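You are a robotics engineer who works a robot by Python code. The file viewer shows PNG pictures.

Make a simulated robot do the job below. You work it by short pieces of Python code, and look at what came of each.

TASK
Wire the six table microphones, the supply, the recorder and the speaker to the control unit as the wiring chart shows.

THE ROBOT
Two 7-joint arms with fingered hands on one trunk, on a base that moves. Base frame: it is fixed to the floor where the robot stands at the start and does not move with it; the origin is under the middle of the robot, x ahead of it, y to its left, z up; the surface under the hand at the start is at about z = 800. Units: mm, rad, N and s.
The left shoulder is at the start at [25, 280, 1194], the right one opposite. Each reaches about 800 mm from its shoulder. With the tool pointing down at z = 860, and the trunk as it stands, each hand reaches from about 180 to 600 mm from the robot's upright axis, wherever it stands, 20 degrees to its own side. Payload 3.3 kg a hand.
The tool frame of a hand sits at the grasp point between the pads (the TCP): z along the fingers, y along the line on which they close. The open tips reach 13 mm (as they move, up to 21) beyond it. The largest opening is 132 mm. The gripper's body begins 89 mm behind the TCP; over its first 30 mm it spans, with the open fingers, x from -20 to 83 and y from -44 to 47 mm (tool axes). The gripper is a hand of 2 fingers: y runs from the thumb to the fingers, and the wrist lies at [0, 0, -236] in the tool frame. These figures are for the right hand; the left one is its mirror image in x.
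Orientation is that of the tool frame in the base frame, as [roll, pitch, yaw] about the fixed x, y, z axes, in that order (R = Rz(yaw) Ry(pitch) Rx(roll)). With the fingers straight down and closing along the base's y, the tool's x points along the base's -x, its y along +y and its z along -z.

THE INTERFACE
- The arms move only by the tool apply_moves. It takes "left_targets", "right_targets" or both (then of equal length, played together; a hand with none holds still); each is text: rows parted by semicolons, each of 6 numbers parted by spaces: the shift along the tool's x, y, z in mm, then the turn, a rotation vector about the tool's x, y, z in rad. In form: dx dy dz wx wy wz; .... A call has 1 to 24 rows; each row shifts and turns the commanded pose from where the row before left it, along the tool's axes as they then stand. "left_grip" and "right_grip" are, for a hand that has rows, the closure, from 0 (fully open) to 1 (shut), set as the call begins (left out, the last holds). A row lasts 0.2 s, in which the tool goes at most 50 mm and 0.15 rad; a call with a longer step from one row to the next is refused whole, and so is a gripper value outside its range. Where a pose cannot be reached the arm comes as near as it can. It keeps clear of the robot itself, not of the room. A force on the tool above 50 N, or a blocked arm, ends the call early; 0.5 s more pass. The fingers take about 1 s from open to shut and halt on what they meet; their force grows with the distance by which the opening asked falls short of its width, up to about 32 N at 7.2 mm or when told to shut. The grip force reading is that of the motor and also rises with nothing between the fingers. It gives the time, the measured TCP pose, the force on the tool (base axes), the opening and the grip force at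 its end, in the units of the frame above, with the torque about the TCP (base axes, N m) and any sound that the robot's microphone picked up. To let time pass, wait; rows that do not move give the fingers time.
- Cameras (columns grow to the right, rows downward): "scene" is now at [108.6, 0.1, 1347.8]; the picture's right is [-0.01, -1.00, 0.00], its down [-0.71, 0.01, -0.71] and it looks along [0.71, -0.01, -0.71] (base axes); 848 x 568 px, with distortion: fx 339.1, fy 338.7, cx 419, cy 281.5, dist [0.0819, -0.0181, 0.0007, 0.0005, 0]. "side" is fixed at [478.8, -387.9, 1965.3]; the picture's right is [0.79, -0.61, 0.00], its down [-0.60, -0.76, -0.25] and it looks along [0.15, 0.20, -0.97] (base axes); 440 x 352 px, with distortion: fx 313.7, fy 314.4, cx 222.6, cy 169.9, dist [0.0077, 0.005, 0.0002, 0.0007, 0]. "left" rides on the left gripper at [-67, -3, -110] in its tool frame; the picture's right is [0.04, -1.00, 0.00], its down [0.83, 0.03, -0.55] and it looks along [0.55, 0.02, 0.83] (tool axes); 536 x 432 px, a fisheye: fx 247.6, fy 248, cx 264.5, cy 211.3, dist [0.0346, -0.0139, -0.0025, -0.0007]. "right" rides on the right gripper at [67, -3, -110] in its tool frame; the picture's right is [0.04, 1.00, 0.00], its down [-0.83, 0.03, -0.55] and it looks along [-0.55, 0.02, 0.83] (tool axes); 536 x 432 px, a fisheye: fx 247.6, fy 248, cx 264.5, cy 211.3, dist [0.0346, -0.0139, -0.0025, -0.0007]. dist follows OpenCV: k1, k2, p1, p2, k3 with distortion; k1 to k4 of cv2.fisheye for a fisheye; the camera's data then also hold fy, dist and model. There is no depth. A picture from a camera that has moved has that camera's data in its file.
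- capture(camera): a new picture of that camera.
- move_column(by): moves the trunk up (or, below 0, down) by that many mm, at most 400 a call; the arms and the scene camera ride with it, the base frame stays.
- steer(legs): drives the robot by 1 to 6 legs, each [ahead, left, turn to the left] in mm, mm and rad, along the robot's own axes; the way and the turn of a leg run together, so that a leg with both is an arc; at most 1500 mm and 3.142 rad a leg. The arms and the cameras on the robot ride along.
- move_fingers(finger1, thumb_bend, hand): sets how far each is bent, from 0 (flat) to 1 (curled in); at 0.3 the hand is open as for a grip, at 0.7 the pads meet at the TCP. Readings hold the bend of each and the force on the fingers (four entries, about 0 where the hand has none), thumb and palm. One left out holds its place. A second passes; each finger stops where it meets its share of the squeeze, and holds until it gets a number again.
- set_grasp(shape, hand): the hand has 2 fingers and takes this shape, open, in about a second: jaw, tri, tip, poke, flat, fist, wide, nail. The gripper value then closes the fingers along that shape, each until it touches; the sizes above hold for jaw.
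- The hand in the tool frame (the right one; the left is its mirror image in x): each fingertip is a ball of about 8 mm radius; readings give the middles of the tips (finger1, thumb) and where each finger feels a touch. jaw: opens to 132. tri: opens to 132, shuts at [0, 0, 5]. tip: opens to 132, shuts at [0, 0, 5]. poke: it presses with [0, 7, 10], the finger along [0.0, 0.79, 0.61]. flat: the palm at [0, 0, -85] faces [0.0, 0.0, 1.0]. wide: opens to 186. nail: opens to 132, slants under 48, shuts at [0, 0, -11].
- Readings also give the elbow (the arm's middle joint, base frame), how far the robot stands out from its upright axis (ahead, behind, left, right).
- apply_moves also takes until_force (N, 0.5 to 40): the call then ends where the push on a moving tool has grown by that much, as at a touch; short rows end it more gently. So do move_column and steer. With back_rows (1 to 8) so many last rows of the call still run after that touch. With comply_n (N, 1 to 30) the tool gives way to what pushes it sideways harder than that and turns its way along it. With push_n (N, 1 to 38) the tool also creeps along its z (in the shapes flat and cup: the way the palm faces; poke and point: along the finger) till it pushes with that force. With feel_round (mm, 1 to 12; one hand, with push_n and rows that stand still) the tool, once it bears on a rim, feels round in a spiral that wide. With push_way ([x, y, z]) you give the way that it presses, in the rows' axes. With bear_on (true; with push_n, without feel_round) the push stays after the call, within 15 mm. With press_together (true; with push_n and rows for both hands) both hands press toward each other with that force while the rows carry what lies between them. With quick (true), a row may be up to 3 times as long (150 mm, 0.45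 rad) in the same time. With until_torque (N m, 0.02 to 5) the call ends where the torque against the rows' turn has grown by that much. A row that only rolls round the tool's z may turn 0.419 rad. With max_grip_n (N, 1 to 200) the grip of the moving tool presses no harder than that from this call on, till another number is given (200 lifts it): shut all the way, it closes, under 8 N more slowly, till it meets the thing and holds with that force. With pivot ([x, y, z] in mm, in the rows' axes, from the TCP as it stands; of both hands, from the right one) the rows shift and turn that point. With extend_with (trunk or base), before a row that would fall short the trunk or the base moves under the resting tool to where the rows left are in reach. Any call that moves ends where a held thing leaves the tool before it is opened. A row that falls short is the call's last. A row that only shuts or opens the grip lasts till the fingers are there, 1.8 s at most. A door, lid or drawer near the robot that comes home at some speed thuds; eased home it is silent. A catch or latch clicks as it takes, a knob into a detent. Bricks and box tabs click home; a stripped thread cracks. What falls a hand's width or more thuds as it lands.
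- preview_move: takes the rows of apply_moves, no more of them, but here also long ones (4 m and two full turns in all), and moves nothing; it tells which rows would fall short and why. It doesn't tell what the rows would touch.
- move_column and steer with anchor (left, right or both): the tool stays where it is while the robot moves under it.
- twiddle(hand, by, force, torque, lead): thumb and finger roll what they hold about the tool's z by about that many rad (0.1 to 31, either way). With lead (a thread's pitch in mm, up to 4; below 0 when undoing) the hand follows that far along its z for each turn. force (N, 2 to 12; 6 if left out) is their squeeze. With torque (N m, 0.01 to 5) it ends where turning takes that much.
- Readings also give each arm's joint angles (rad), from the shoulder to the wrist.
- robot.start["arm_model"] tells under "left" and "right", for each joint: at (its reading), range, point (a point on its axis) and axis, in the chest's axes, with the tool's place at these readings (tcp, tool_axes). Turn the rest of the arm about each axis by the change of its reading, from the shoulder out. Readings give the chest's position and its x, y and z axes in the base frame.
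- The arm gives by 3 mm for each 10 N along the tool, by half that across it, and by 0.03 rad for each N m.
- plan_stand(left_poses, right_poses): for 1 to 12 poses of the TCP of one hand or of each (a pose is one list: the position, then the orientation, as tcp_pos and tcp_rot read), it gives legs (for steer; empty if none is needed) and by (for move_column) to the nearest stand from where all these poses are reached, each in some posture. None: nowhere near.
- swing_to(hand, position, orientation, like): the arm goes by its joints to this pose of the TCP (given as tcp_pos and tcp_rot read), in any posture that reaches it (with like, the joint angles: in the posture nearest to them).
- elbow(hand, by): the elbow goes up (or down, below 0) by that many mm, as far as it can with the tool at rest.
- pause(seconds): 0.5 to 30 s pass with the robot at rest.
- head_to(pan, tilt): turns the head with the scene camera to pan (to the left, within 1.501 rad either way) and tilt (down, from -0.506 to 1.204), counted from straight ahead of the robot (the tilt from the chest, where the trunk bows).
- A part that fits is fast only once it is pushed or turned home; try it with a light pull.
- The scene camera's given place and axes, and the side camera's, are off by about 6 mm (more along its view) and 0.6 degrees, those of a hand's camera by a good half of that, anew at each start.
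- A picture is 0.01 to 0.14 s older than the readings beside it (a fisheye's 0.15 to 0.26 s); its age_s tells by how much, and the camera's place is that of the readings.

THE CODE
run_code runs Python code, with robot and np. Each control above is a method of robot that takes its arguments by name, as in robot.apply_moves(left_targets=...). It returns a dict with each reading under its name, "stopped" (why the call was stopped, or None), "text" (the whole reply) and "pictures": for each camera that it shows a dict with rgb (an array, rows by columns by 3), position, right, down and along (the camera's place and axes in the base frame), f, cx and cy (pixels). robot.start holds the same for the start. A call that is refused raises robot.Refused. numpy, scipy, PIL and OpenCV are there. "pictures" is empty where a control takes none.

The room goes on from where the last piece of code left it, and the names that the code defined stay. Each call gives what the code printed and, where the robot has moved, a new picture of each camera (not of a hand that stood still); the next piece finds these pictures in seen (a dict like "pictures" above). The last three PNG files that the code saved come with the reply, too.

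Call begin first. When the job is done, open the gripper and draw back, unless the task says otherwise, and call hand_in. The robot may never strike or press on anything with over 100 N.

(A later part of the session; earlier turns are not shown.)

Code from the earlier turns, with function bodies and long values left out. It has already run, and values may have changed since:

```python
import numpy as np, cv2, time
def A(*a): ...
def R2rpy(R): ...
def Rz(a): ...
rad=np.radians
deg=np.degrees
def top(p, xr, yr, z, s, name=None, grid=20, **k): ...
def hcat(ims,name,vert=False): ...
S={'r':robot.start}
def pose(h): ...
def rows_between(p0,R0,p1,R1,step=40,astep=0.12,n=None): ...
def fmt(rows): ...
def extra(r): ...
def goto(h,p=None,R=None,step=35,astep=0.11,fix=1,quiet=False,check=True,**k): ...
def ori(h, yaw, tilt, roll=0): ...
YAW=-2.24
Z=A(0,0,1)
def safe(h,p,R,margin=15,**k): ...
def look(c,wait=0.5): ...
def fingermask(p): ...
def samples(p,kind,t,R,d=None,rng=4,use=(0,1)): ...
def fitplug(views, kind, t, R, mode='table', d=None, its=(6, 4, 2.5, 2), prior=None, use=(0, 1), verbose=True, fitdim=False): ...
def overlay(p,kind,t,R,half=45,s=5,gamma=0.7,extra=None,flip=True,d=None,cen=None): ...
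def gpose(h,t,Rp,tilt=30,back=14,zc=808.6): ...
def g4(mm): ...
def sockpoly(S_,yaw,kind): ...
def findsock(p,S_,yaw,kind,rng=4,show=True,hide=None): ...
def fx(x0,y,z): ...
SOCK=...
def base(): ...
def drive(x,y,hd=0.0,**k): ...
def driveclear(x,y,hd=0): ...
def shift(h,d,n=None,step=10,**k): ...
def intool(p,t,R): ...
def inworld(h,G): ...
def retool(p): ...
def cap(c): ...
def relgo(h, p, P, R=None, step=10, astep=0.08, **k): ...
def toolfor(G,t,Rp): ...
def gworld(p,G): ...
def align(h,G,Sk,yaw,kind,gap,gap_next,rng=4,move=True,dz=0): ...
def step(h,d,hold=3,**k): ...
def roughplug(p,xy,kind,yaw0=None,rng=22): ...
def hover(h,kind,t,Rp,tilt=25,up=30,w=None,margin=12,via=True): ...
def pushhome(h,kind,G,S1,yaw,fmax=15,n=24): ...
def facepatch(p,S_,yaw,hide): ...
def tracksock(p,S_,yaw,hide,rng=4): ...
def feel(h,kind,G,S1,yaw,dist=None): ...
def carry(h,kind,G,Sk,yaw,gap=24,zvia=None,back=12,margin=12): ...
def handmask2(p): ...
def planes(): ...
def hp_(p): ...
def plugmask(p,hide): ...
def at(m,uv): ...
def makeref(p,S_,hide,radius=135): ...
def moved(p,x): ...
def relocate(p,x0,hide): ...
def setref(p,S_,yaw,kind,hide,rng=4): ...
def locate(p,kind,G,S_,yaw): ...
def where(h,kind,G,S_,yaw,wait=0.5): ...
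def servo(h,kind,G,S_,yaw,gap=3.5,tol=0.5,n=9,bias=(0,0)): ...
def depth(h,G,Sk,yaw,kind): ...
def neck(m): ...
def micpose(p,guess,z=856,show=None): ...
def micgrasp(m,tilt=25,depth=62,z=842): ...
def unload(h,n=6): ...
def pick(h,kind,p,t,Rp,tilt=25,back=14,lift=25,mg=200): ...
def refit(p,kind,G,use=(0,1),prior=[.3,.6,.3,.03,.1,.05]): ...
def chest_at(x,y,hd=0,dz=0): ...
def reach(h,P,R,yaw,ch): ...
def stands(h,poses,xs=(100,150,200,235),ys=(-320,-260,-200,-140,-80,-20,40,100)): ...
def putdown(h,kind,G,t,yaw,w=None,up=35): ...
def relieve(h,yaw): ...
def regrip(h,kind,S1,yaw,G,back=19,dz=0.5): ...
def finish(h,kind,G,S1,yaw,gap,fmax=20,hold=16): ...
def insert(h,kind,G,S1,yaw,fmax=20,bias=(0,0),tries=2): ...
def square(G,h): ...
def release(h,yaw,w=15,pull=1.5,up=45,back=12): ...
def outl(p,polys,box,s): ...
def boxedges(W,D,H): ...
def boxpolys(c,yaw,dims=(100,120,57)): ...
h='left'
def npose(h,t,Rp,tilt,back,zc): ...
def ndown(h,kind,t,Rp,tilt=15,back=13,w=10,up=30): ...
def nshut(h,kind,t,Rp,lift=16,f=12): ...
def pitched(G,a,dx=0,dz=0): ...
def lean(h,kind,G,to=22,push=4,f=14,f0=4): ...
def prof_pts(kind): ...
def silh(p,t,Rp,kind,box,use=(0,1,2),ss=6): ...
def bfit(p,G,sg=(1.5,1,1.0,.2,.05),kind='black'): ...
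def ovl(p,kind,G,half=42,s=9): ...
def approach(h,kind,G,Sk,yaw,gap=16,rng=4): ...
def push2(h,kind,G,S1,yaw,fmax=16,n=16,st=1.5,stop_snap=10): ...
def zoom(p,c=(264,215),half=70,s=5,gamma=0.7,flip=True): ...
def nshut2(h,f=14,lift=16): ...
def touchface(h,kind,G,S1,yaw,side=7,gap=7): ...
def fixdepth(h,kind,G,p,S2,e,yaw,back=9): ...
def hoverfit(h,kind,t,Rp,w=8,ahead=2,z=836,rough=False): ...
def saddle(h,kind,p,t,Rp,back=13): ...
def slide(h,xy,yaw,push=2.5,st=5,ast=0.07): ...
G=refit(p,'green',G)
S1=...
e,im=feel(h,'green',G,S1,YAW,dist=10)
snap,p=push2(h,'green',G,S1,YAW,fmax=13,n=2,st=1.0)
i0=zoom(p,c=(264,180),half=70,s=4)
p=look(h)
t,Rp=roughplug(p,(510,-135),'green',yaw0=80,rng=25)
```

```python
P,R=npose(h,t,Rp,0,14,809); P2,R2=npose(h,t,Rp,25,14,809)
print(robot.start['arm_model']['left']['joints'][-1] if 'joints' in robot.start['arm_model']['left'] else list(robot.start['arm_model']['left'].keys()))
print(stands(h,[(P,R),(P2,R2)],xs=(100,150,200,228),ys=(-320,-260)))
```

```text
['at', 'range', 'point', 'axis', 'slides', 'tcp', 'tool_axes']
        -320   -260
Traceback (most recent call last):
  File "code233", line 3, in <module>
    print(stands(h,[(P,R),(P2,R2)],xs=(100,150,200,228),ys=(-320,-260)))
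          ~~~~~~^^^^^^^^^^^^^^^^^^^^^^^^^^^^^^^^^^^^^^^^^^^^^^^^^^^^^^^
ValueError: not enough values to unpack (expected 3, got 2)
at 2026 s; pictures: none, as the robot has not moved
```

```python
import re
stands(h,[(P,R,75),(P2,R2,75)],xs=(100,150,200,228),ys=(-320,-260))
P0,R0=pose(h)
rows=rows_between(P0,R0,P+Z*30,R,35,0.11)+rows_between(P+Z*30,R,P,R,35,.11)+rows_between(P,R,P2,R2,35,.11) if isinstance(rows_between(P0,R0,P,R),list) else None
print(robot.preview_move(left_targets=fmt(rows))['text'])
```

```text
-320   -260
 100    0.02  -0.20
 150    0.00  -0.14
 200   -0.34  -0.27
 228   -0.53  -0.46
left hand would fall short: row 8, 10, 11, 12, 13 (row 8: joint 5, 7 at its end (1 is at the shoulder); short by 14.0 mm and 0.105 rad; another posture of the arm reaches the last pose; with extend_with the robot looks for a place from which the rows are in reach)
left fingertips at the last pose, as now bent (base frame): [[537.0, -161.0, 811.0], [502.0, -151.0, 811.0]]
at 2026 s; pictures: scene, side
```

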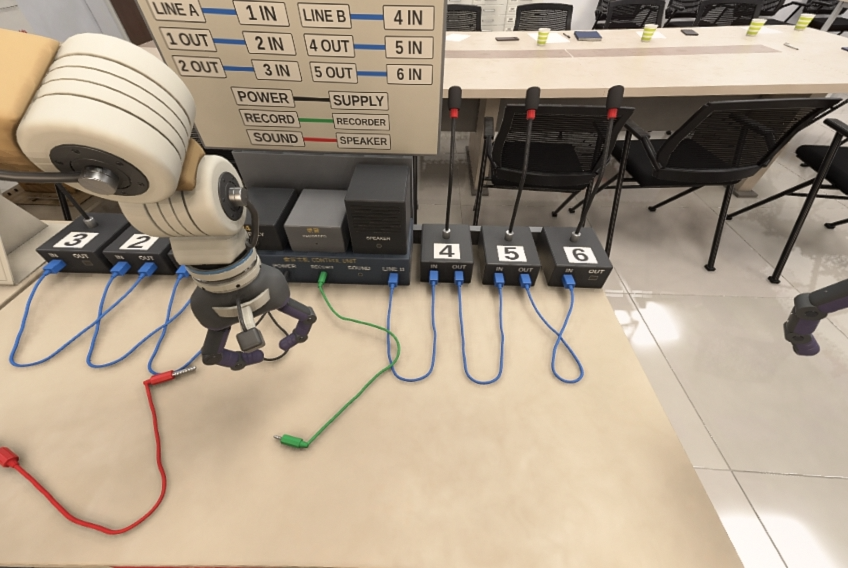

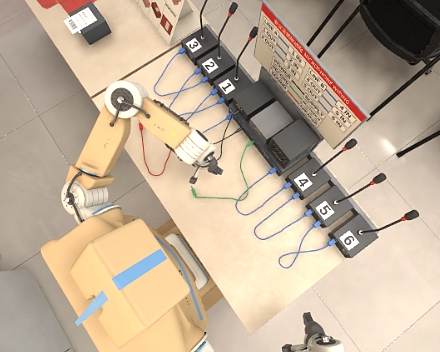

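```python
stands(h,[(P,R,75)],xs=(100,130,160),ys=(-320,))
r=drive(125,-320); p=look(h)
t,Rp=roughplug(p,(519,-154),'green',yaw0=75,rng=15) if False else (t,Rp)
p,t,Rp=hoverfit(h,'green',t,Rp,w=22,rough=True)
p,t,Rp,e=ndown(h,'green',t,Rp,tilt=0,back=14.5,up=20)
ovl(p,'green',intool(p,t,Rp),half=60,s=5).save('a.png')
```

```text
-320
 100    0.33
 130    0.23
 160    0.12
base [126.9, -327.4, -0.017] None
 fit green t [ 524.14 -141.4   805.6 ] rpy [-0.    0.   75.06] n [77] med 0.09 
 fit green t [ 523.12 -141.46  805.6 ] rpy [-0.    0.   74.59] n [73] med 0.11 
 tips in plug [-14.97   0.95   1.97] True [0.4, 0.0, 0.0, 0.0, 1.8, 0.0] [[1.7, 16.8, -3.0], [0.1, -19.7, -4.0]] [1.857, 0.33, -1.974, 1.773, -1.204, 0.15, 2.742]
at 2037 s; pictures: scene, right, left, side, a.png
```

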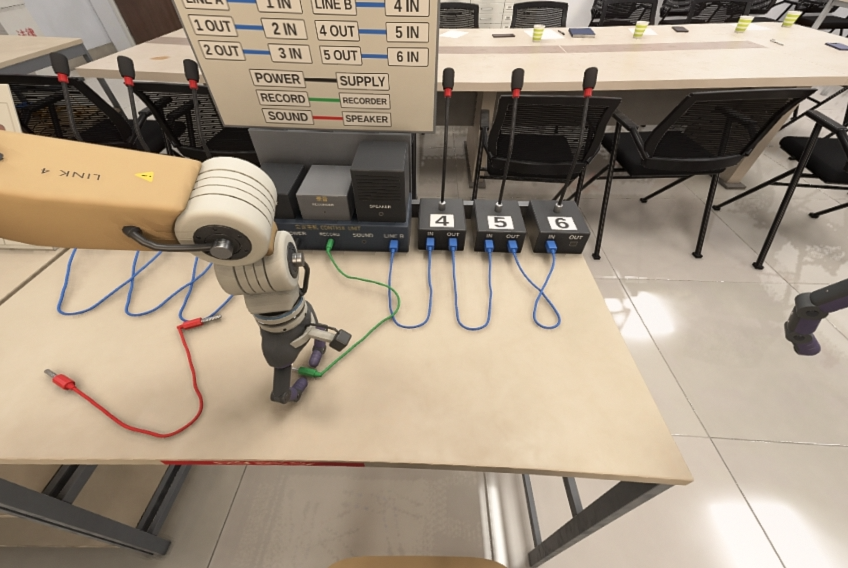

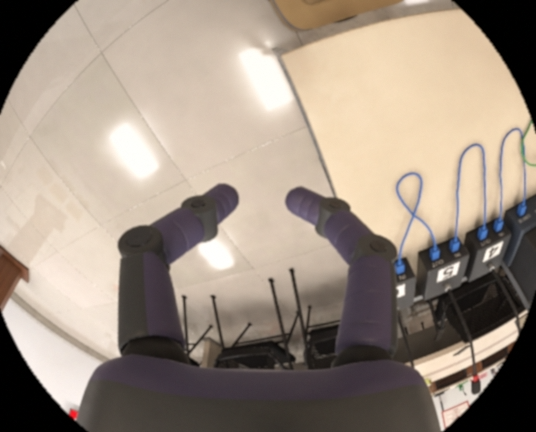

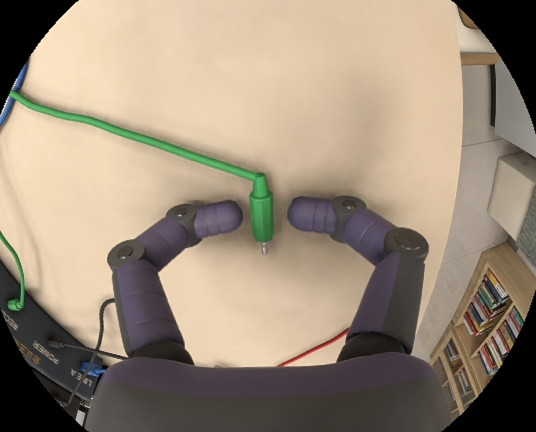

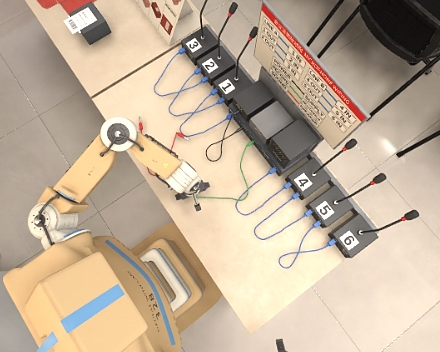

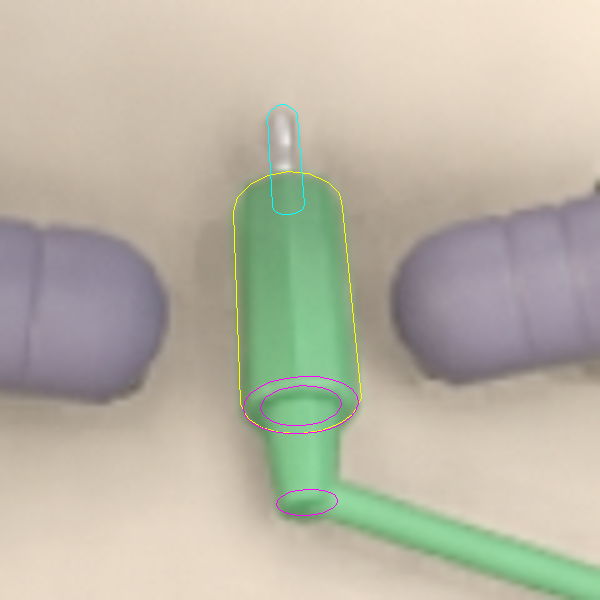

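```python
G,im=nshut(h,'green',t,Rp,f=14)
P,R=pose(h); r=goto(h,A(555,-125,P[2]),ori(h,55,0),step=10,quiet=True,fix=0); extra(r)
P,R=pose(h); print(robot.preview_move(left_targets=fmt(rows_between(P,R,P-Z*20,ori(h,55,26),35,.11)))['text'][:200])
p=look(h); hcat([im,zoom(p,half=100,s=2)],None).save('a.png')
```

```text
shut 9.1 5.3 [[-0.2, 10.7, -11.0], [-0.5, -12.9, -12.1]] [[-0.2, 7.2, -8.9], [0.3, -8.1, -9.6]]
 fit green t [ 521.26 -142.03  805.71] rpy [-0.   -0.   75.27] n [42] med 0.33 
 G [14.58 -1.14 -9.4 ] [-179.99    0.26   -0.67] -> [14.21 -1.18 -9.34] [-180.      0.77   -1.  ] 7.0 14.1 [[0.3, 5.0, -11.1], [0.0, -6.7, -11.4]]
every row is in reach
left fingertips at the last pose, as now bent (base frame): [[560.0, -136.0, 801.0], [541.0, -123.0, 802.0]]
at 2043 s; pictures: scene, left, side, a.png
```

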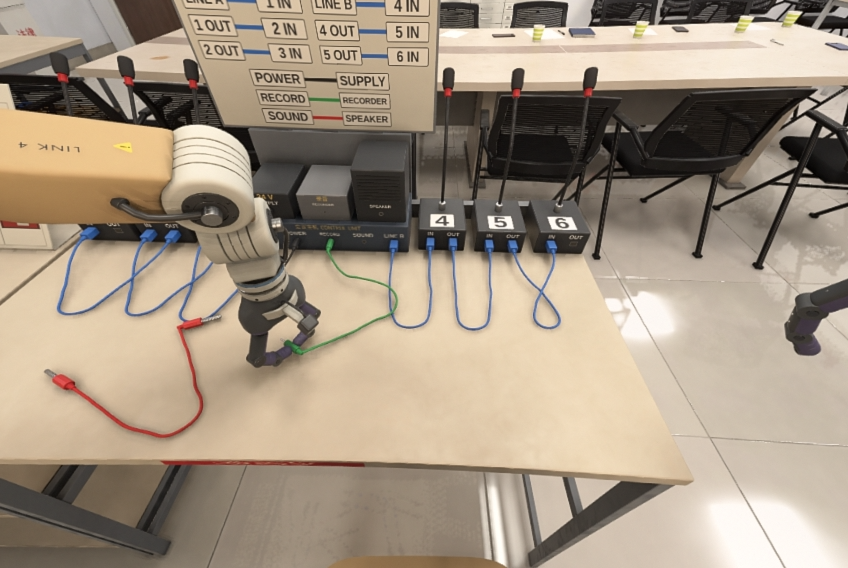

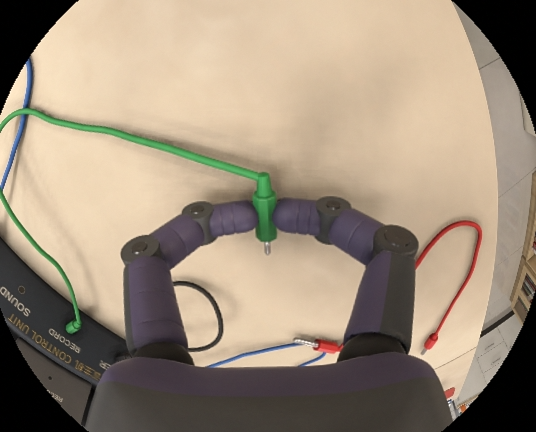

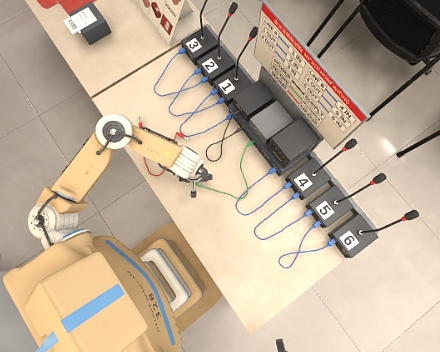

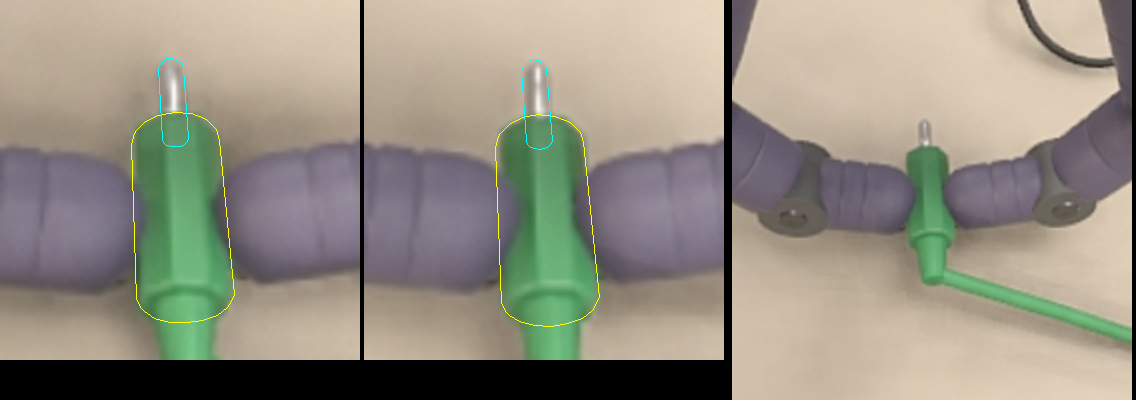

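```python
p=lean(h,'green',G,to=26)
G=refit(p,'green',pitched(G,18,dz=-0.5)); print(G[0],deg(R2rpy(G[1]))); i0=ovl(p,'green',G,half=42,s=6)
r=shift(h,Z*40,step=10)
r=safe(h,A(555,-70,900),ori(h,20,17),quiet=True,fix=0,step=12,until_force=3); extra(r)
r=drive(230,-315)
P,R=toolfor(G,A(735,-80,920),Rz(rad(YAW)))
r=safe(h,P,R,quiet=True,fix=0,step=12,until_force=3); extra(r); print(r[h+'_tcp_pos'],r[h+'_joint angles'],r[h+'_opening'])
p=look(h); G=refit(p,'green',G); print(G[0],deg(R2rpy(G[1])))
hcat([i0,ovl(p,'green',G,half=42,s=6)],None).save('a.png')
```

```text
touch [554.3, -126.1, 796.4] True
 light 7.9 4.0 [[-0.9, 5.4, -9.7], [0.2, -8.1, -9.6]]
 leaned [-0.4, -0.7, 3.4] 8.6 3.8 [[-1.3, 5.1, -10.5], [-2.2, -7.6, -7.5]] [[-0.5, 11.2, -11.6], [-0.5, -13.3, -12.5]]
 firm 6.7 14.2 [[-0.2, 4.6, -9.3], [0.5, -6.0, -9.9]] [[-0.4, 9.6, -11.5], [0.3, -11.5, -12.1]]
 up 5.8 14.0 [[-0.1, 4.8, -8.7], [0.5, -6.0, -9.5]] [[-0.4, 9.6, -11.5], [0.3, -11.5, -12.1]]
[13.03 -1.36 -4.11] [-179.65  -17.8    -1.35]
base [232.0, -310.6, -0.01] None
[723.0, -79.7, 912.0] [2.25, 0.442, -2.213, 1.751, -1.012, 0.19, 1.225] 5.7
[13.23 -1.62 -4.93] [-179.29  -13.41   -2.31]
at 2062 s; pictures: scene, right, left, side, a.png
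```

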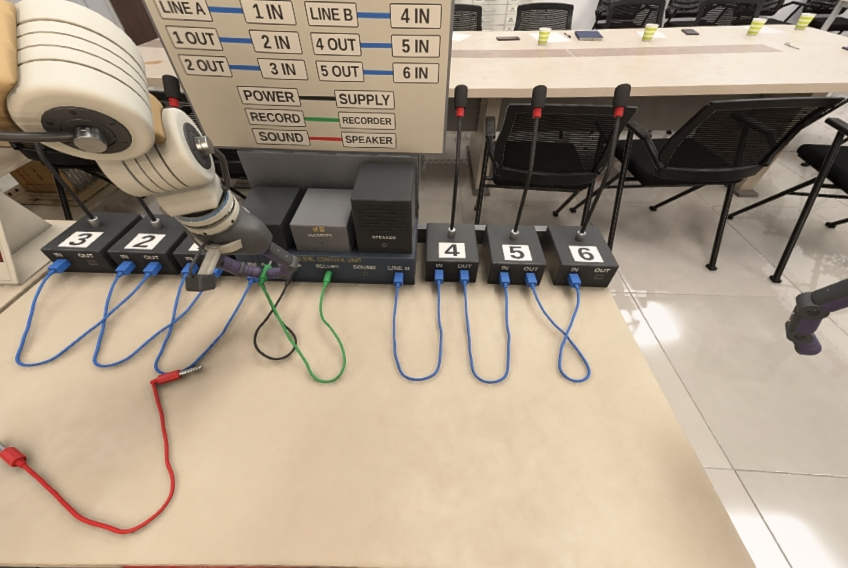

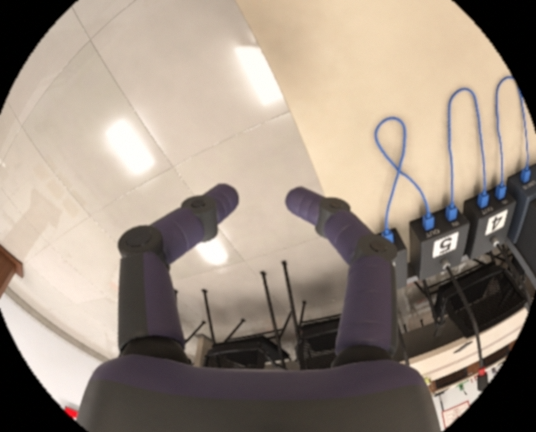

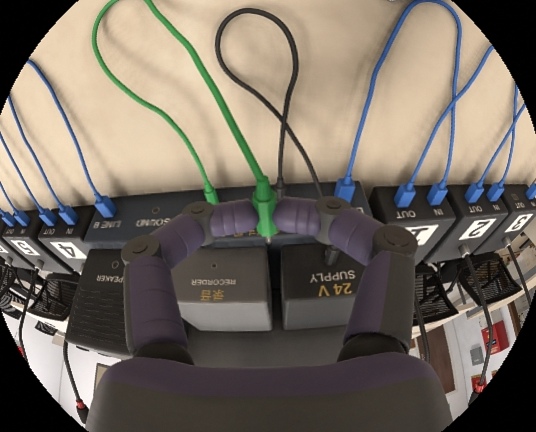

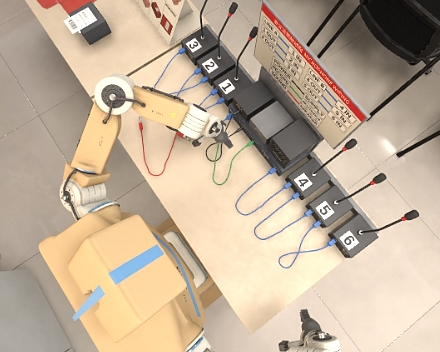

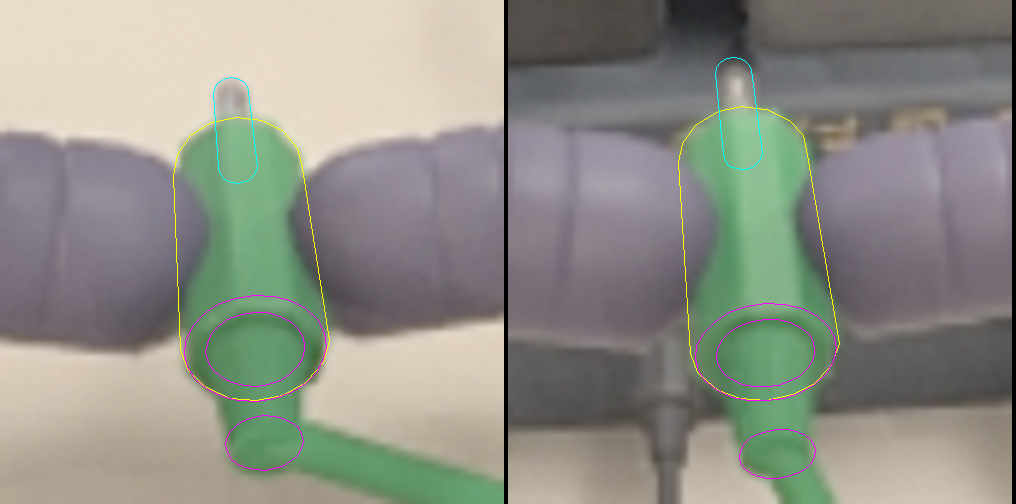

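```python
P,R=toolfor(G,A(770,-138,897),Rz(rad(YAW))); r=safe(h,P,R,quiet=True,fix=0,step=12,until_force=3); extra(r)
p=look(h); G=refit(p,'green',G); print(G[0],deg(R2rpy(G[1])))
p,S1,im=approach(h,'green',G,SOCK['RECORDER']+A(0,0,1),YAW,gap=18); print(S1)
hcat([im,ovl(p,'green',G,half=80,s=4)],None).save('a.png')
```

```text
[13.12 -1.49 -5.18] [-179.38  -12.01   -1.37]
 socket off dy -0.1 dz 1.1 score 41.9 n 20
 q [2.042, 0.089, -2.229, 1.096, -1.056, 0.473, 1.016] [(49, 'f1', 'speaker'), (167, 'hand', 'chart')]
[ 827.91 -138.3   894.6 ]
at 2069 s; pictures: scene, left, side, a.png
```

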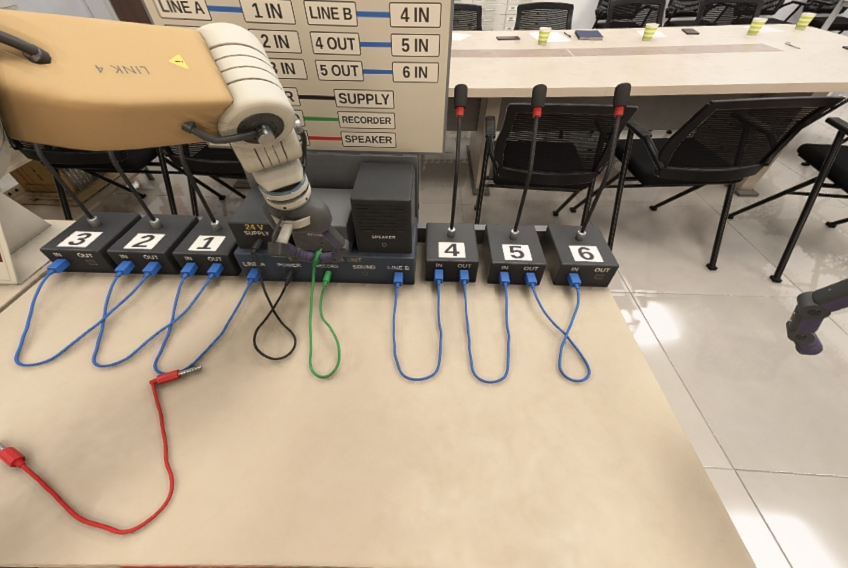

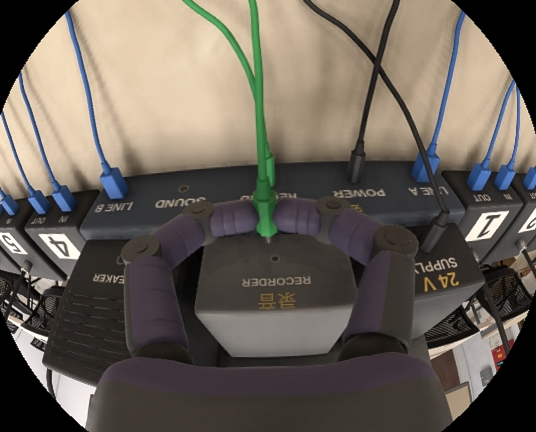

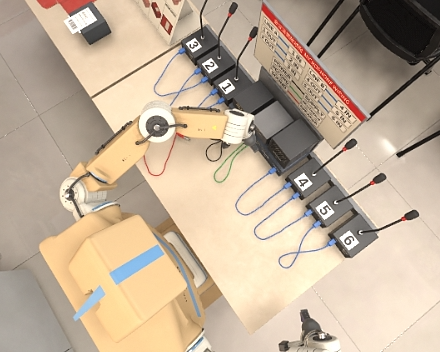

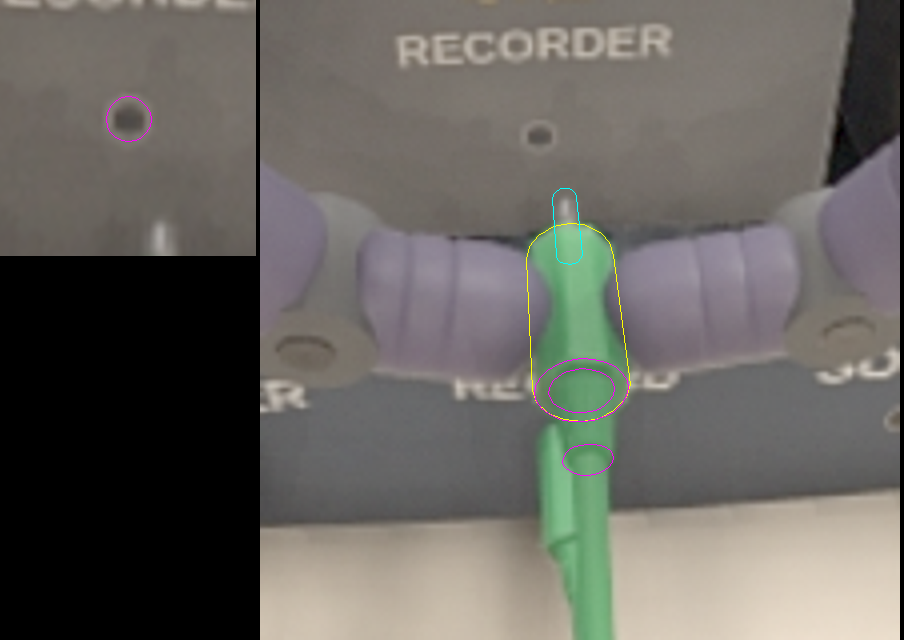

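```python
def touchface(h,kind,G,S1,yaw,side=7,gap=7):
    Rs=Rz(rad(yaw)); p,S2,e,im=servo(h,kind,G,S1,yaw,gap=gap,tol=1.5,bias=(-side,0),n=4)
    r=shift(h,Rs[:,0]*(gap+7),step=1.2,until_force=1.8); st=bool(r['stopped']); p,S2,e,sc=where(h,kind,G,S1,yaw); F=S['r'][h+'_contact_force']
    print(' touch e',e,st,F,sc)
    for i in range(3):
        if F[0]<-0.9: break
        r=step(h,Rs[:,0]*0.7); p,S2,e,sc=where(h,kind,G,S1,yaw); F=S['r'][h+'_contact_force']; print(' touch e',e,F,sc)
    e=e+A(-F[0]*0.2,0,0)
    return p,S2,e,st
p,S2,e,st=touchface(h,'green',G,S1,YAW,side=6,gap=6); i0=ovl(p,'green',G,half=42,s=6)
if st and abs(e[0])<4:
    S1,im0=fixdepth(h,'green',G,p,S2,e,YAW)
    p,S2,e,im1=servo(h,'green',G,S1,YAW,gap=3,tol=.4); print(e)
    hcat([i0,im0,im1],None).save('a.png')
else: i0.save('a.png')
```

```text
servo (16.4 -3.0 -0.8 c0.98) (6.1 -1.2 0.3 c0.94)
 touch e [-0.3   5.57 -0.38] True [0.3, -0.5, -0.8] 0.9383040653240523
 touch e [-0.48  4.93 -0.16] [-2.6, 0.0, -0.3] 0.9278806447982788
 socket [ 827.91 -138.3   894.6 ] -> [ 827.87 -138.3   894.63]
 socket off dy 0.6 dz -0.7 score 38.4 n 20
 servo (8.1 5.5 -0.5 c0.97) (3.1 2.0 0.9 c0.92) (3.3 -0.2 -0.4 c0.93)
[ 3.34 -0.17 -0.39]
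at 2081 s; pictures: scene, left, side, a.png
```

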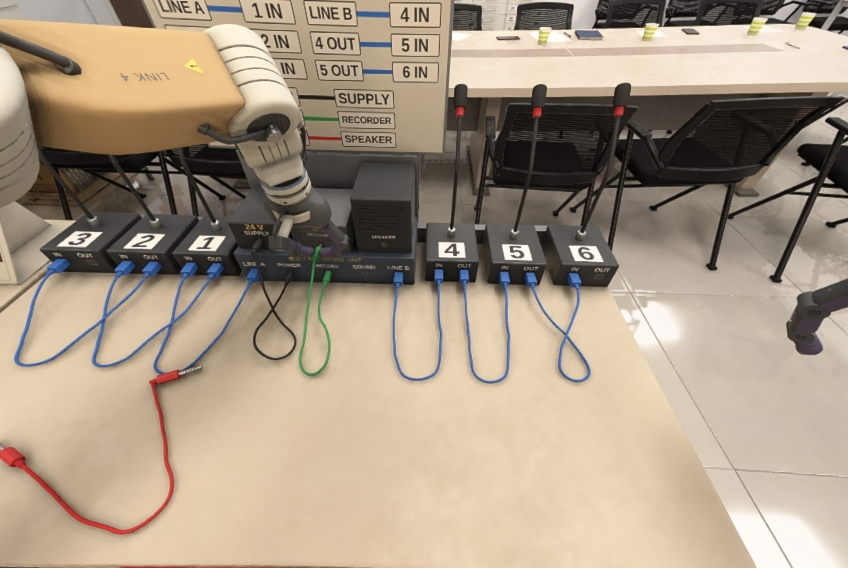

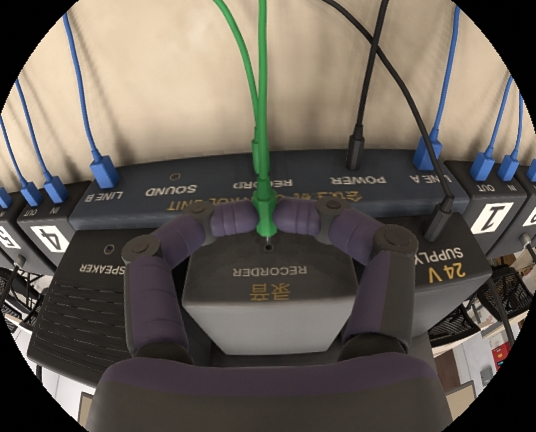

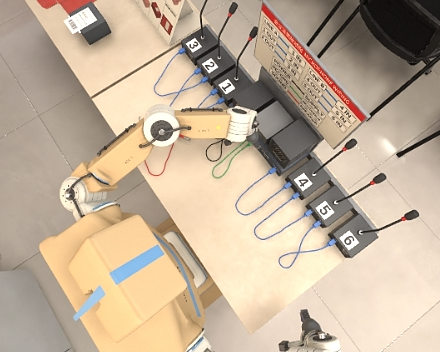

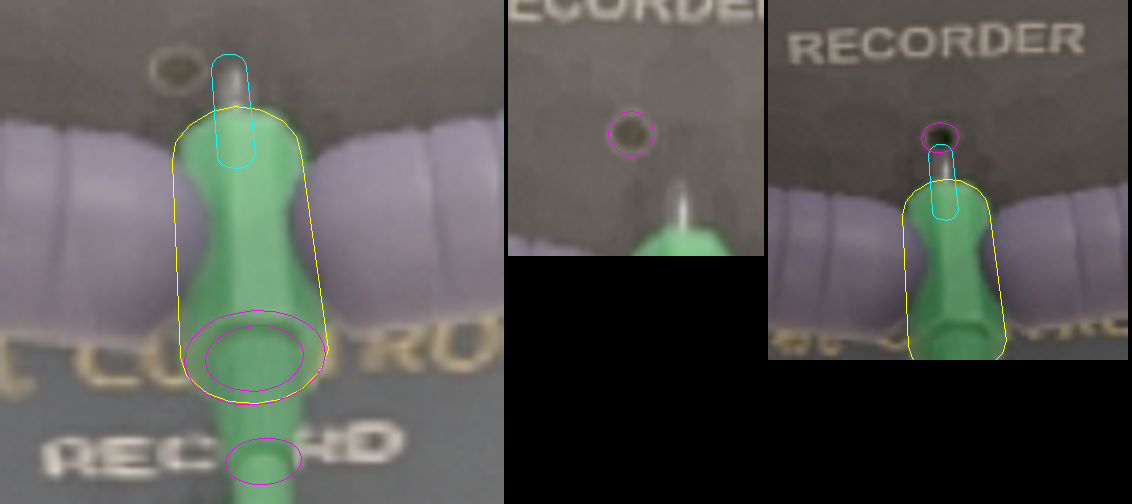

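```python
p=look(h); G=refit(p,'green',G); print(G[0],deg(R2rpy(G[1]))); i0=ovl(p,'green',G,half=42,s=7)
p,S2,e,im1=servo(h,'green',G,S1,YAW,gap=3,tol=.4); print(e)
if np.abs(e[1:]).max()<0.6:
    e,im=feel(h,'green',G,S1,YAW,dist=10); print(e); p=look(h)
hcat([i0,im1,ovl(p,'green',G,half=42,s=7)],None).save('a.png')
```

```text
[13.04 -1.58 -5.47] [-179.43  -10.24   -1.9 ]
 servo (3.5 -0.6 -1.0 c0.92) (3.8 -0.4 -0.8 c0.94) (4.0 -0.3 0.5 c0.92) (2.5 0.8 -0.0 c0.92) (2.8 -0.3 -0.8 c0.95) (2.1 -0.1 0.6 c0.94) (2.0 -0.2 0.5 c0.94) (2.3 -0.1 -0.3 c0.94)
[ 2.26 -0.11 -0.34]
 feel: tip->socket [-7.21  0.6  -0.47] c0.92 [-2.3, 0.8, 0.8] False
[-7.21  0.6  -0.47]
at 2092 s; pictures: scene, left, side, a.png
```

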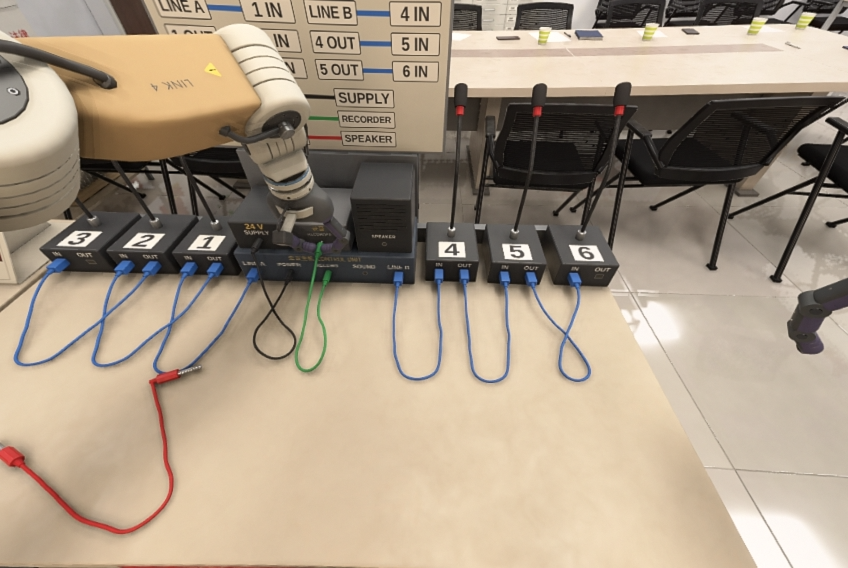

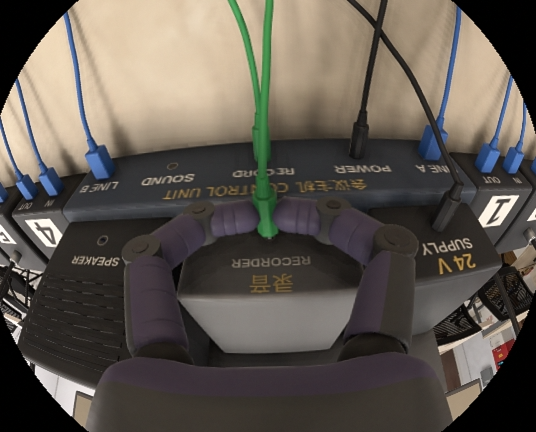

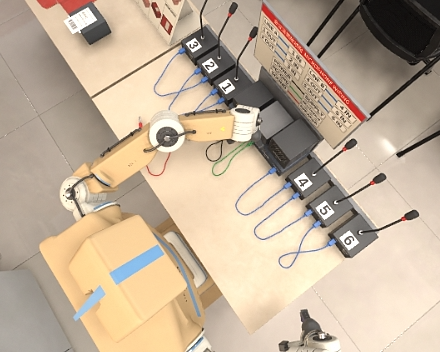

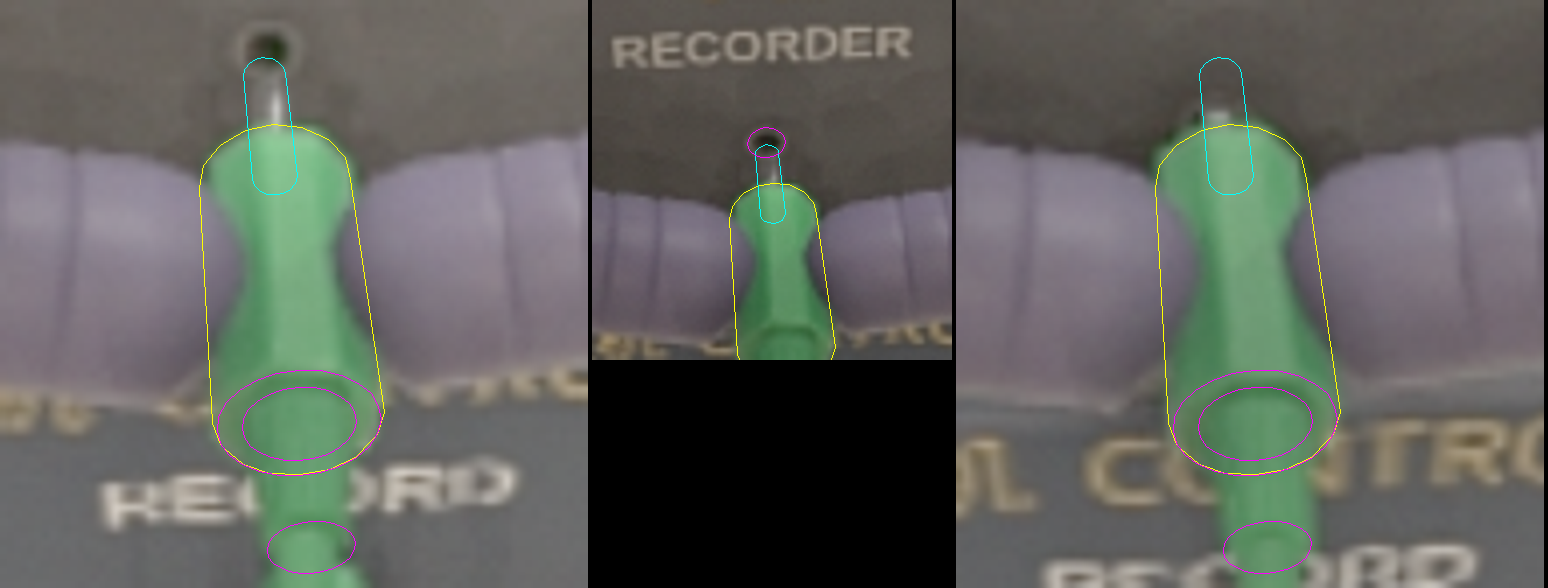

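```python
snap,p=push2(h,'green',G,S1,YAW,fmax=17,n=12,stop_snap=11); print(snap)
ovl(p,'green',G,half=55,s=6).save('a.png')
```

```text
push 5.9(0.2,-0.7):-4,1,0 | 4.5(0.3,-1.0):-7,1,-1 | 3.2(0.4,-0.7):-10,1,1 | 0.2(0.6,-0.7):-7,2,0 heard: snap | -0.5(0.5,-0.7):-7,2,1 | -1.0(0.4,-0.6):-12,2,2 5.4 14.2 [[1.8, 4.0, -8.9], [1.0, -7.2, -8.8]]
True
at 2097 s; pictures: scene, left, side, a.png
```

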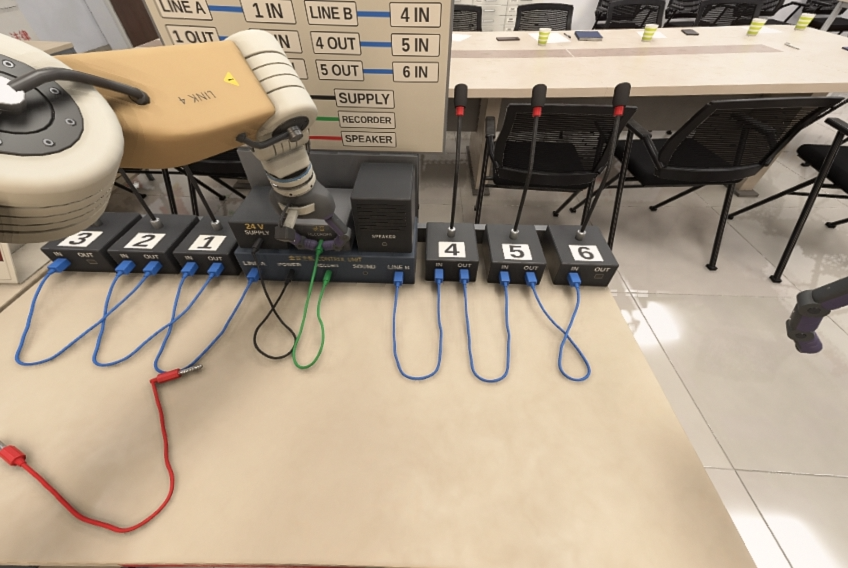

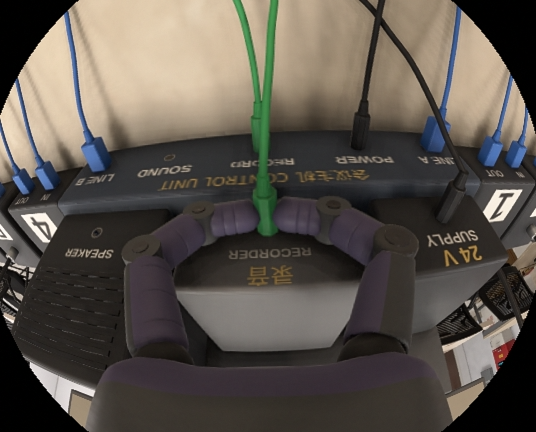

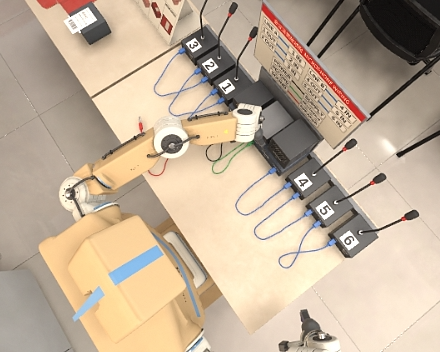

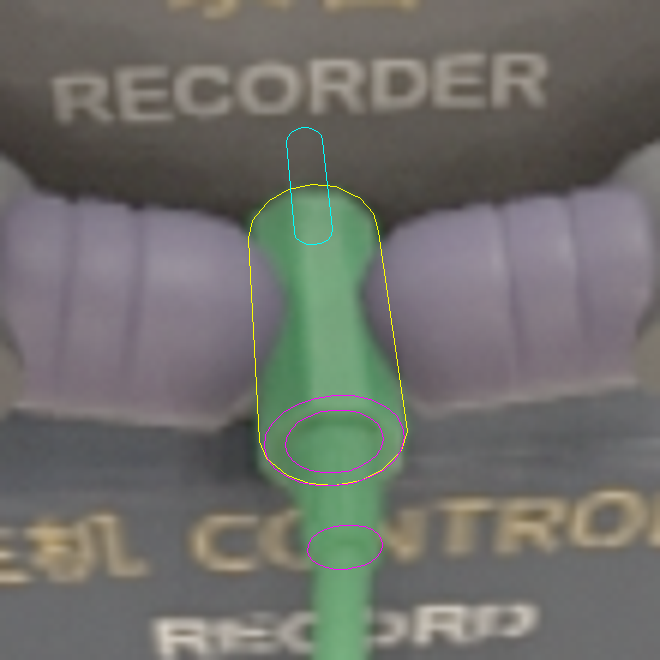

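```python
r=release(h,YAW,w=9,up=35,back=28,pull=0.0)
p=look(h); i0=zoom(p,c=(264,180),half=80,s=4)
r=safe(h,A(720,-120,935),ori(h,0,8),quiet=True,fix=0)
r=safe(h,A(560,130,900),ori(h,30,0),quiet=True,fix=0,grip=g4(24)); p=look(h)
t,Rp=roughplug(p,(515,190),'red',yaw0=62,rng=20)
hcat([i0,top(p,(420,680),(-20,260),806,2.4,None,20)],None).save('a.png')
```

```text
pull [-11.88  -3.78  -1.12   3.72]
 fit red t [517.22 200.32 806.6 ] rpy [ 0.    0.   64.65] n [65] med 0.33
at 2110 s; pictures: scene, left, side, a.png
```

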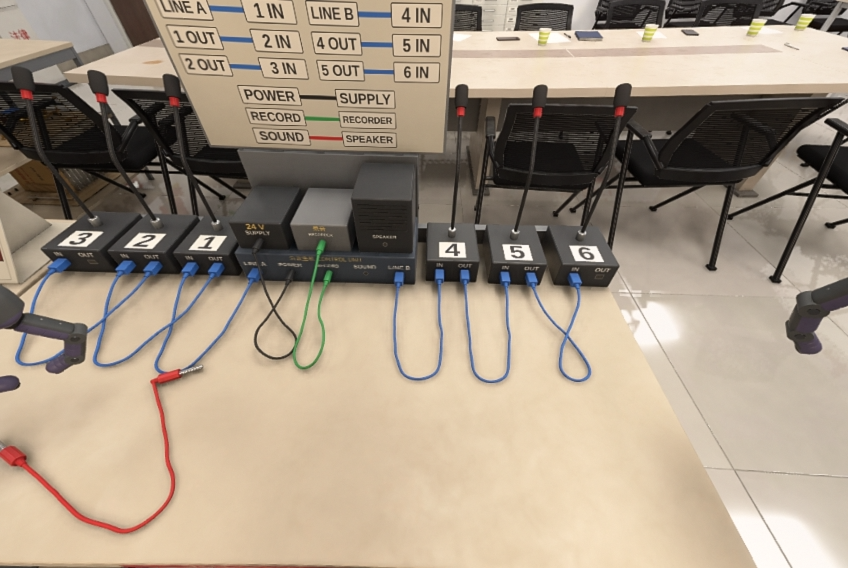

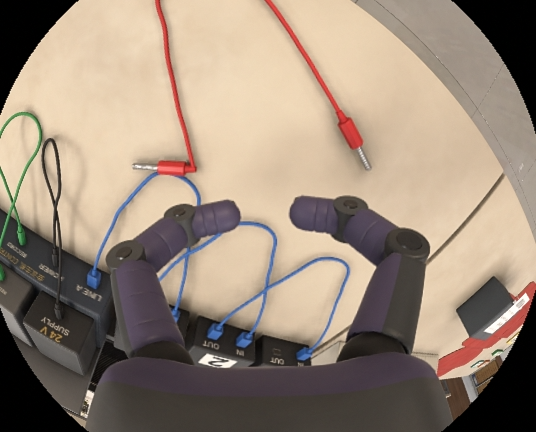

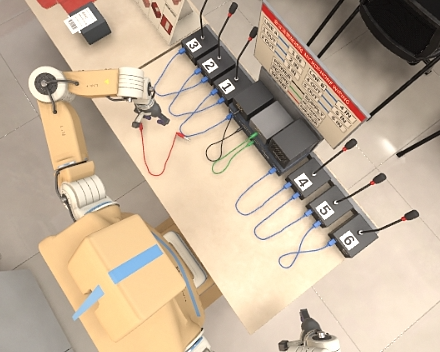

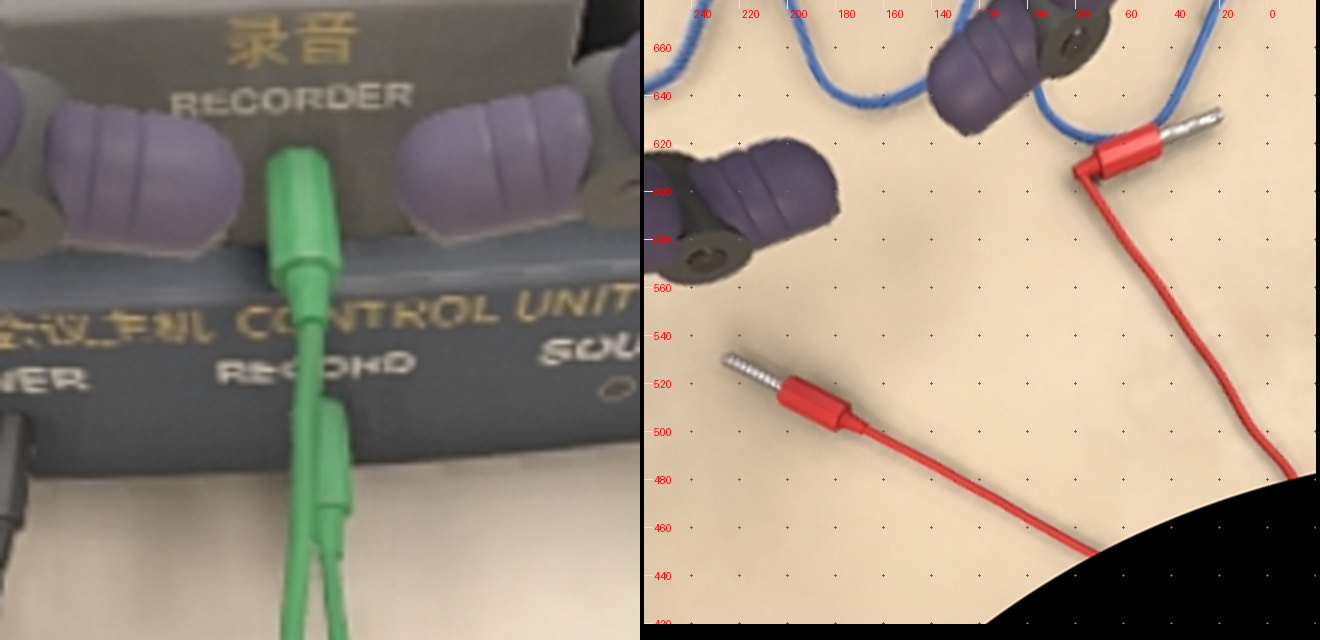

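```python
p,t,Rp=hoverfit(h,'red',t,Rp,w=24,ahead=0)
i0=ovl(p,'red',intool(p,t,Rp),half=55,s=5)
p,t,Rp,e=ndown(h,'red',t,Rp,tilt=0,back=15,up=20)
i1=ovl(p,'red',intool(p,t,Rp),half=55,s=5)
hcat([i0,i1],None).save('a.png')
```

```text
fit red t [517.84 200.27 806.6 ] rpy [ 0.    0.   62.92] n [103] med 0.11 
 fit red t [517.1  199.54 806.6 ] rpy [ 0.   -0.   62.81] n [87] med 0.15 
 tips in plug [-15.32   0.27   1.51] True [0.4, 0.0, 0.0, 0.0, 1.4, 0.0] [[-1.6, 18.4, -2.2], [-1.1, -19.8, -2.5]] [2.365, 1.44, -2.41, 1.99, -1.44, 0.031, 1.614]
at 2117 s; pictures: scene, left, side, a.png
```

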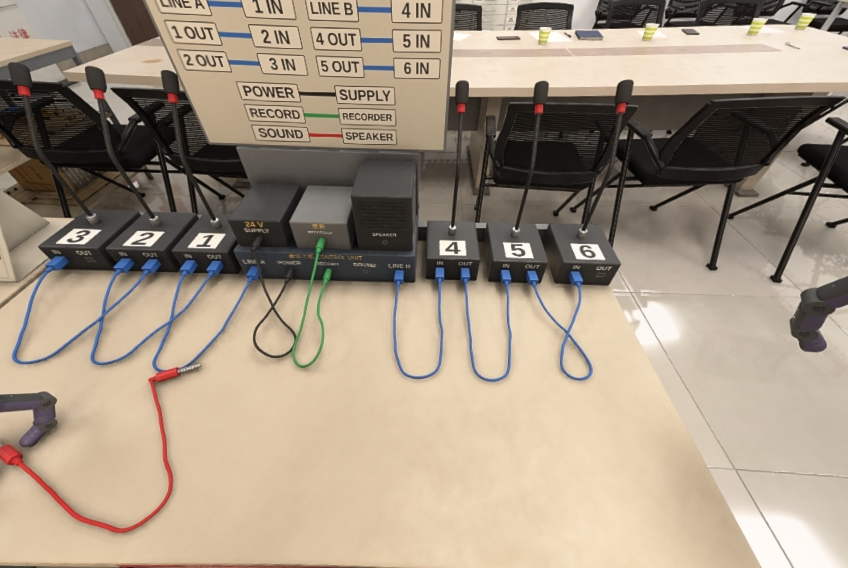

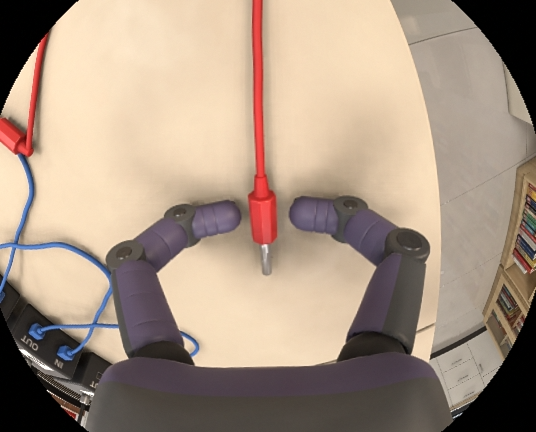

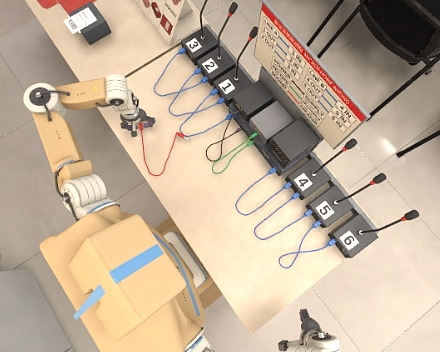

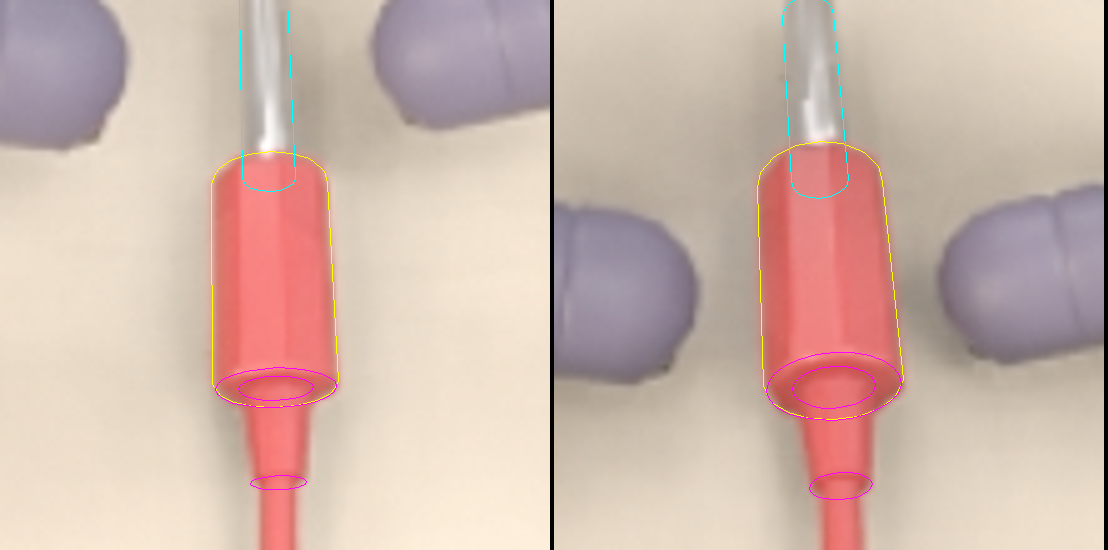

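```python
G,im=nshut(h,'red',t,Rp,f=15)
r=safe(h,A(550,150,900),ori(h,40,0),quiet=True,fix=0,step=15,until_force=3); extra(r)
r=safe(h,A(570,-20,980),ori(h,-20,0),quiet=True,fix=0,step=15,until_force=3); extra(r)
im.save('a.png'); print(r[h+'_tcp_pos'],r[h+'_opening'])
```

```text
shut 11.1 4.9 [[0.1, 12.1, -12.1], [-0.3, -13.9, -11.4]] [[-1.0, 6.5, -9.5], [0.1, -8.7, -9.6]]
 fit red t [516.09 199.65 806.79] rpy [-0.   -0.   62.85] n [58] med 0.18 
 G [ 14.46  -1.43 -10.86] [179.79  -0.25  -0.39] -> [ 14.44  -1.52 -10.9 ] [-180.      0.76   -0.13] 9.6 14.9 [[0.5, 6.1, -10.3], [0.0, -7.9, -10.6]]
[570.5, -21.7, 980.7] 9.1
at 2135 s; pictures: scene, left, side, a.png
```

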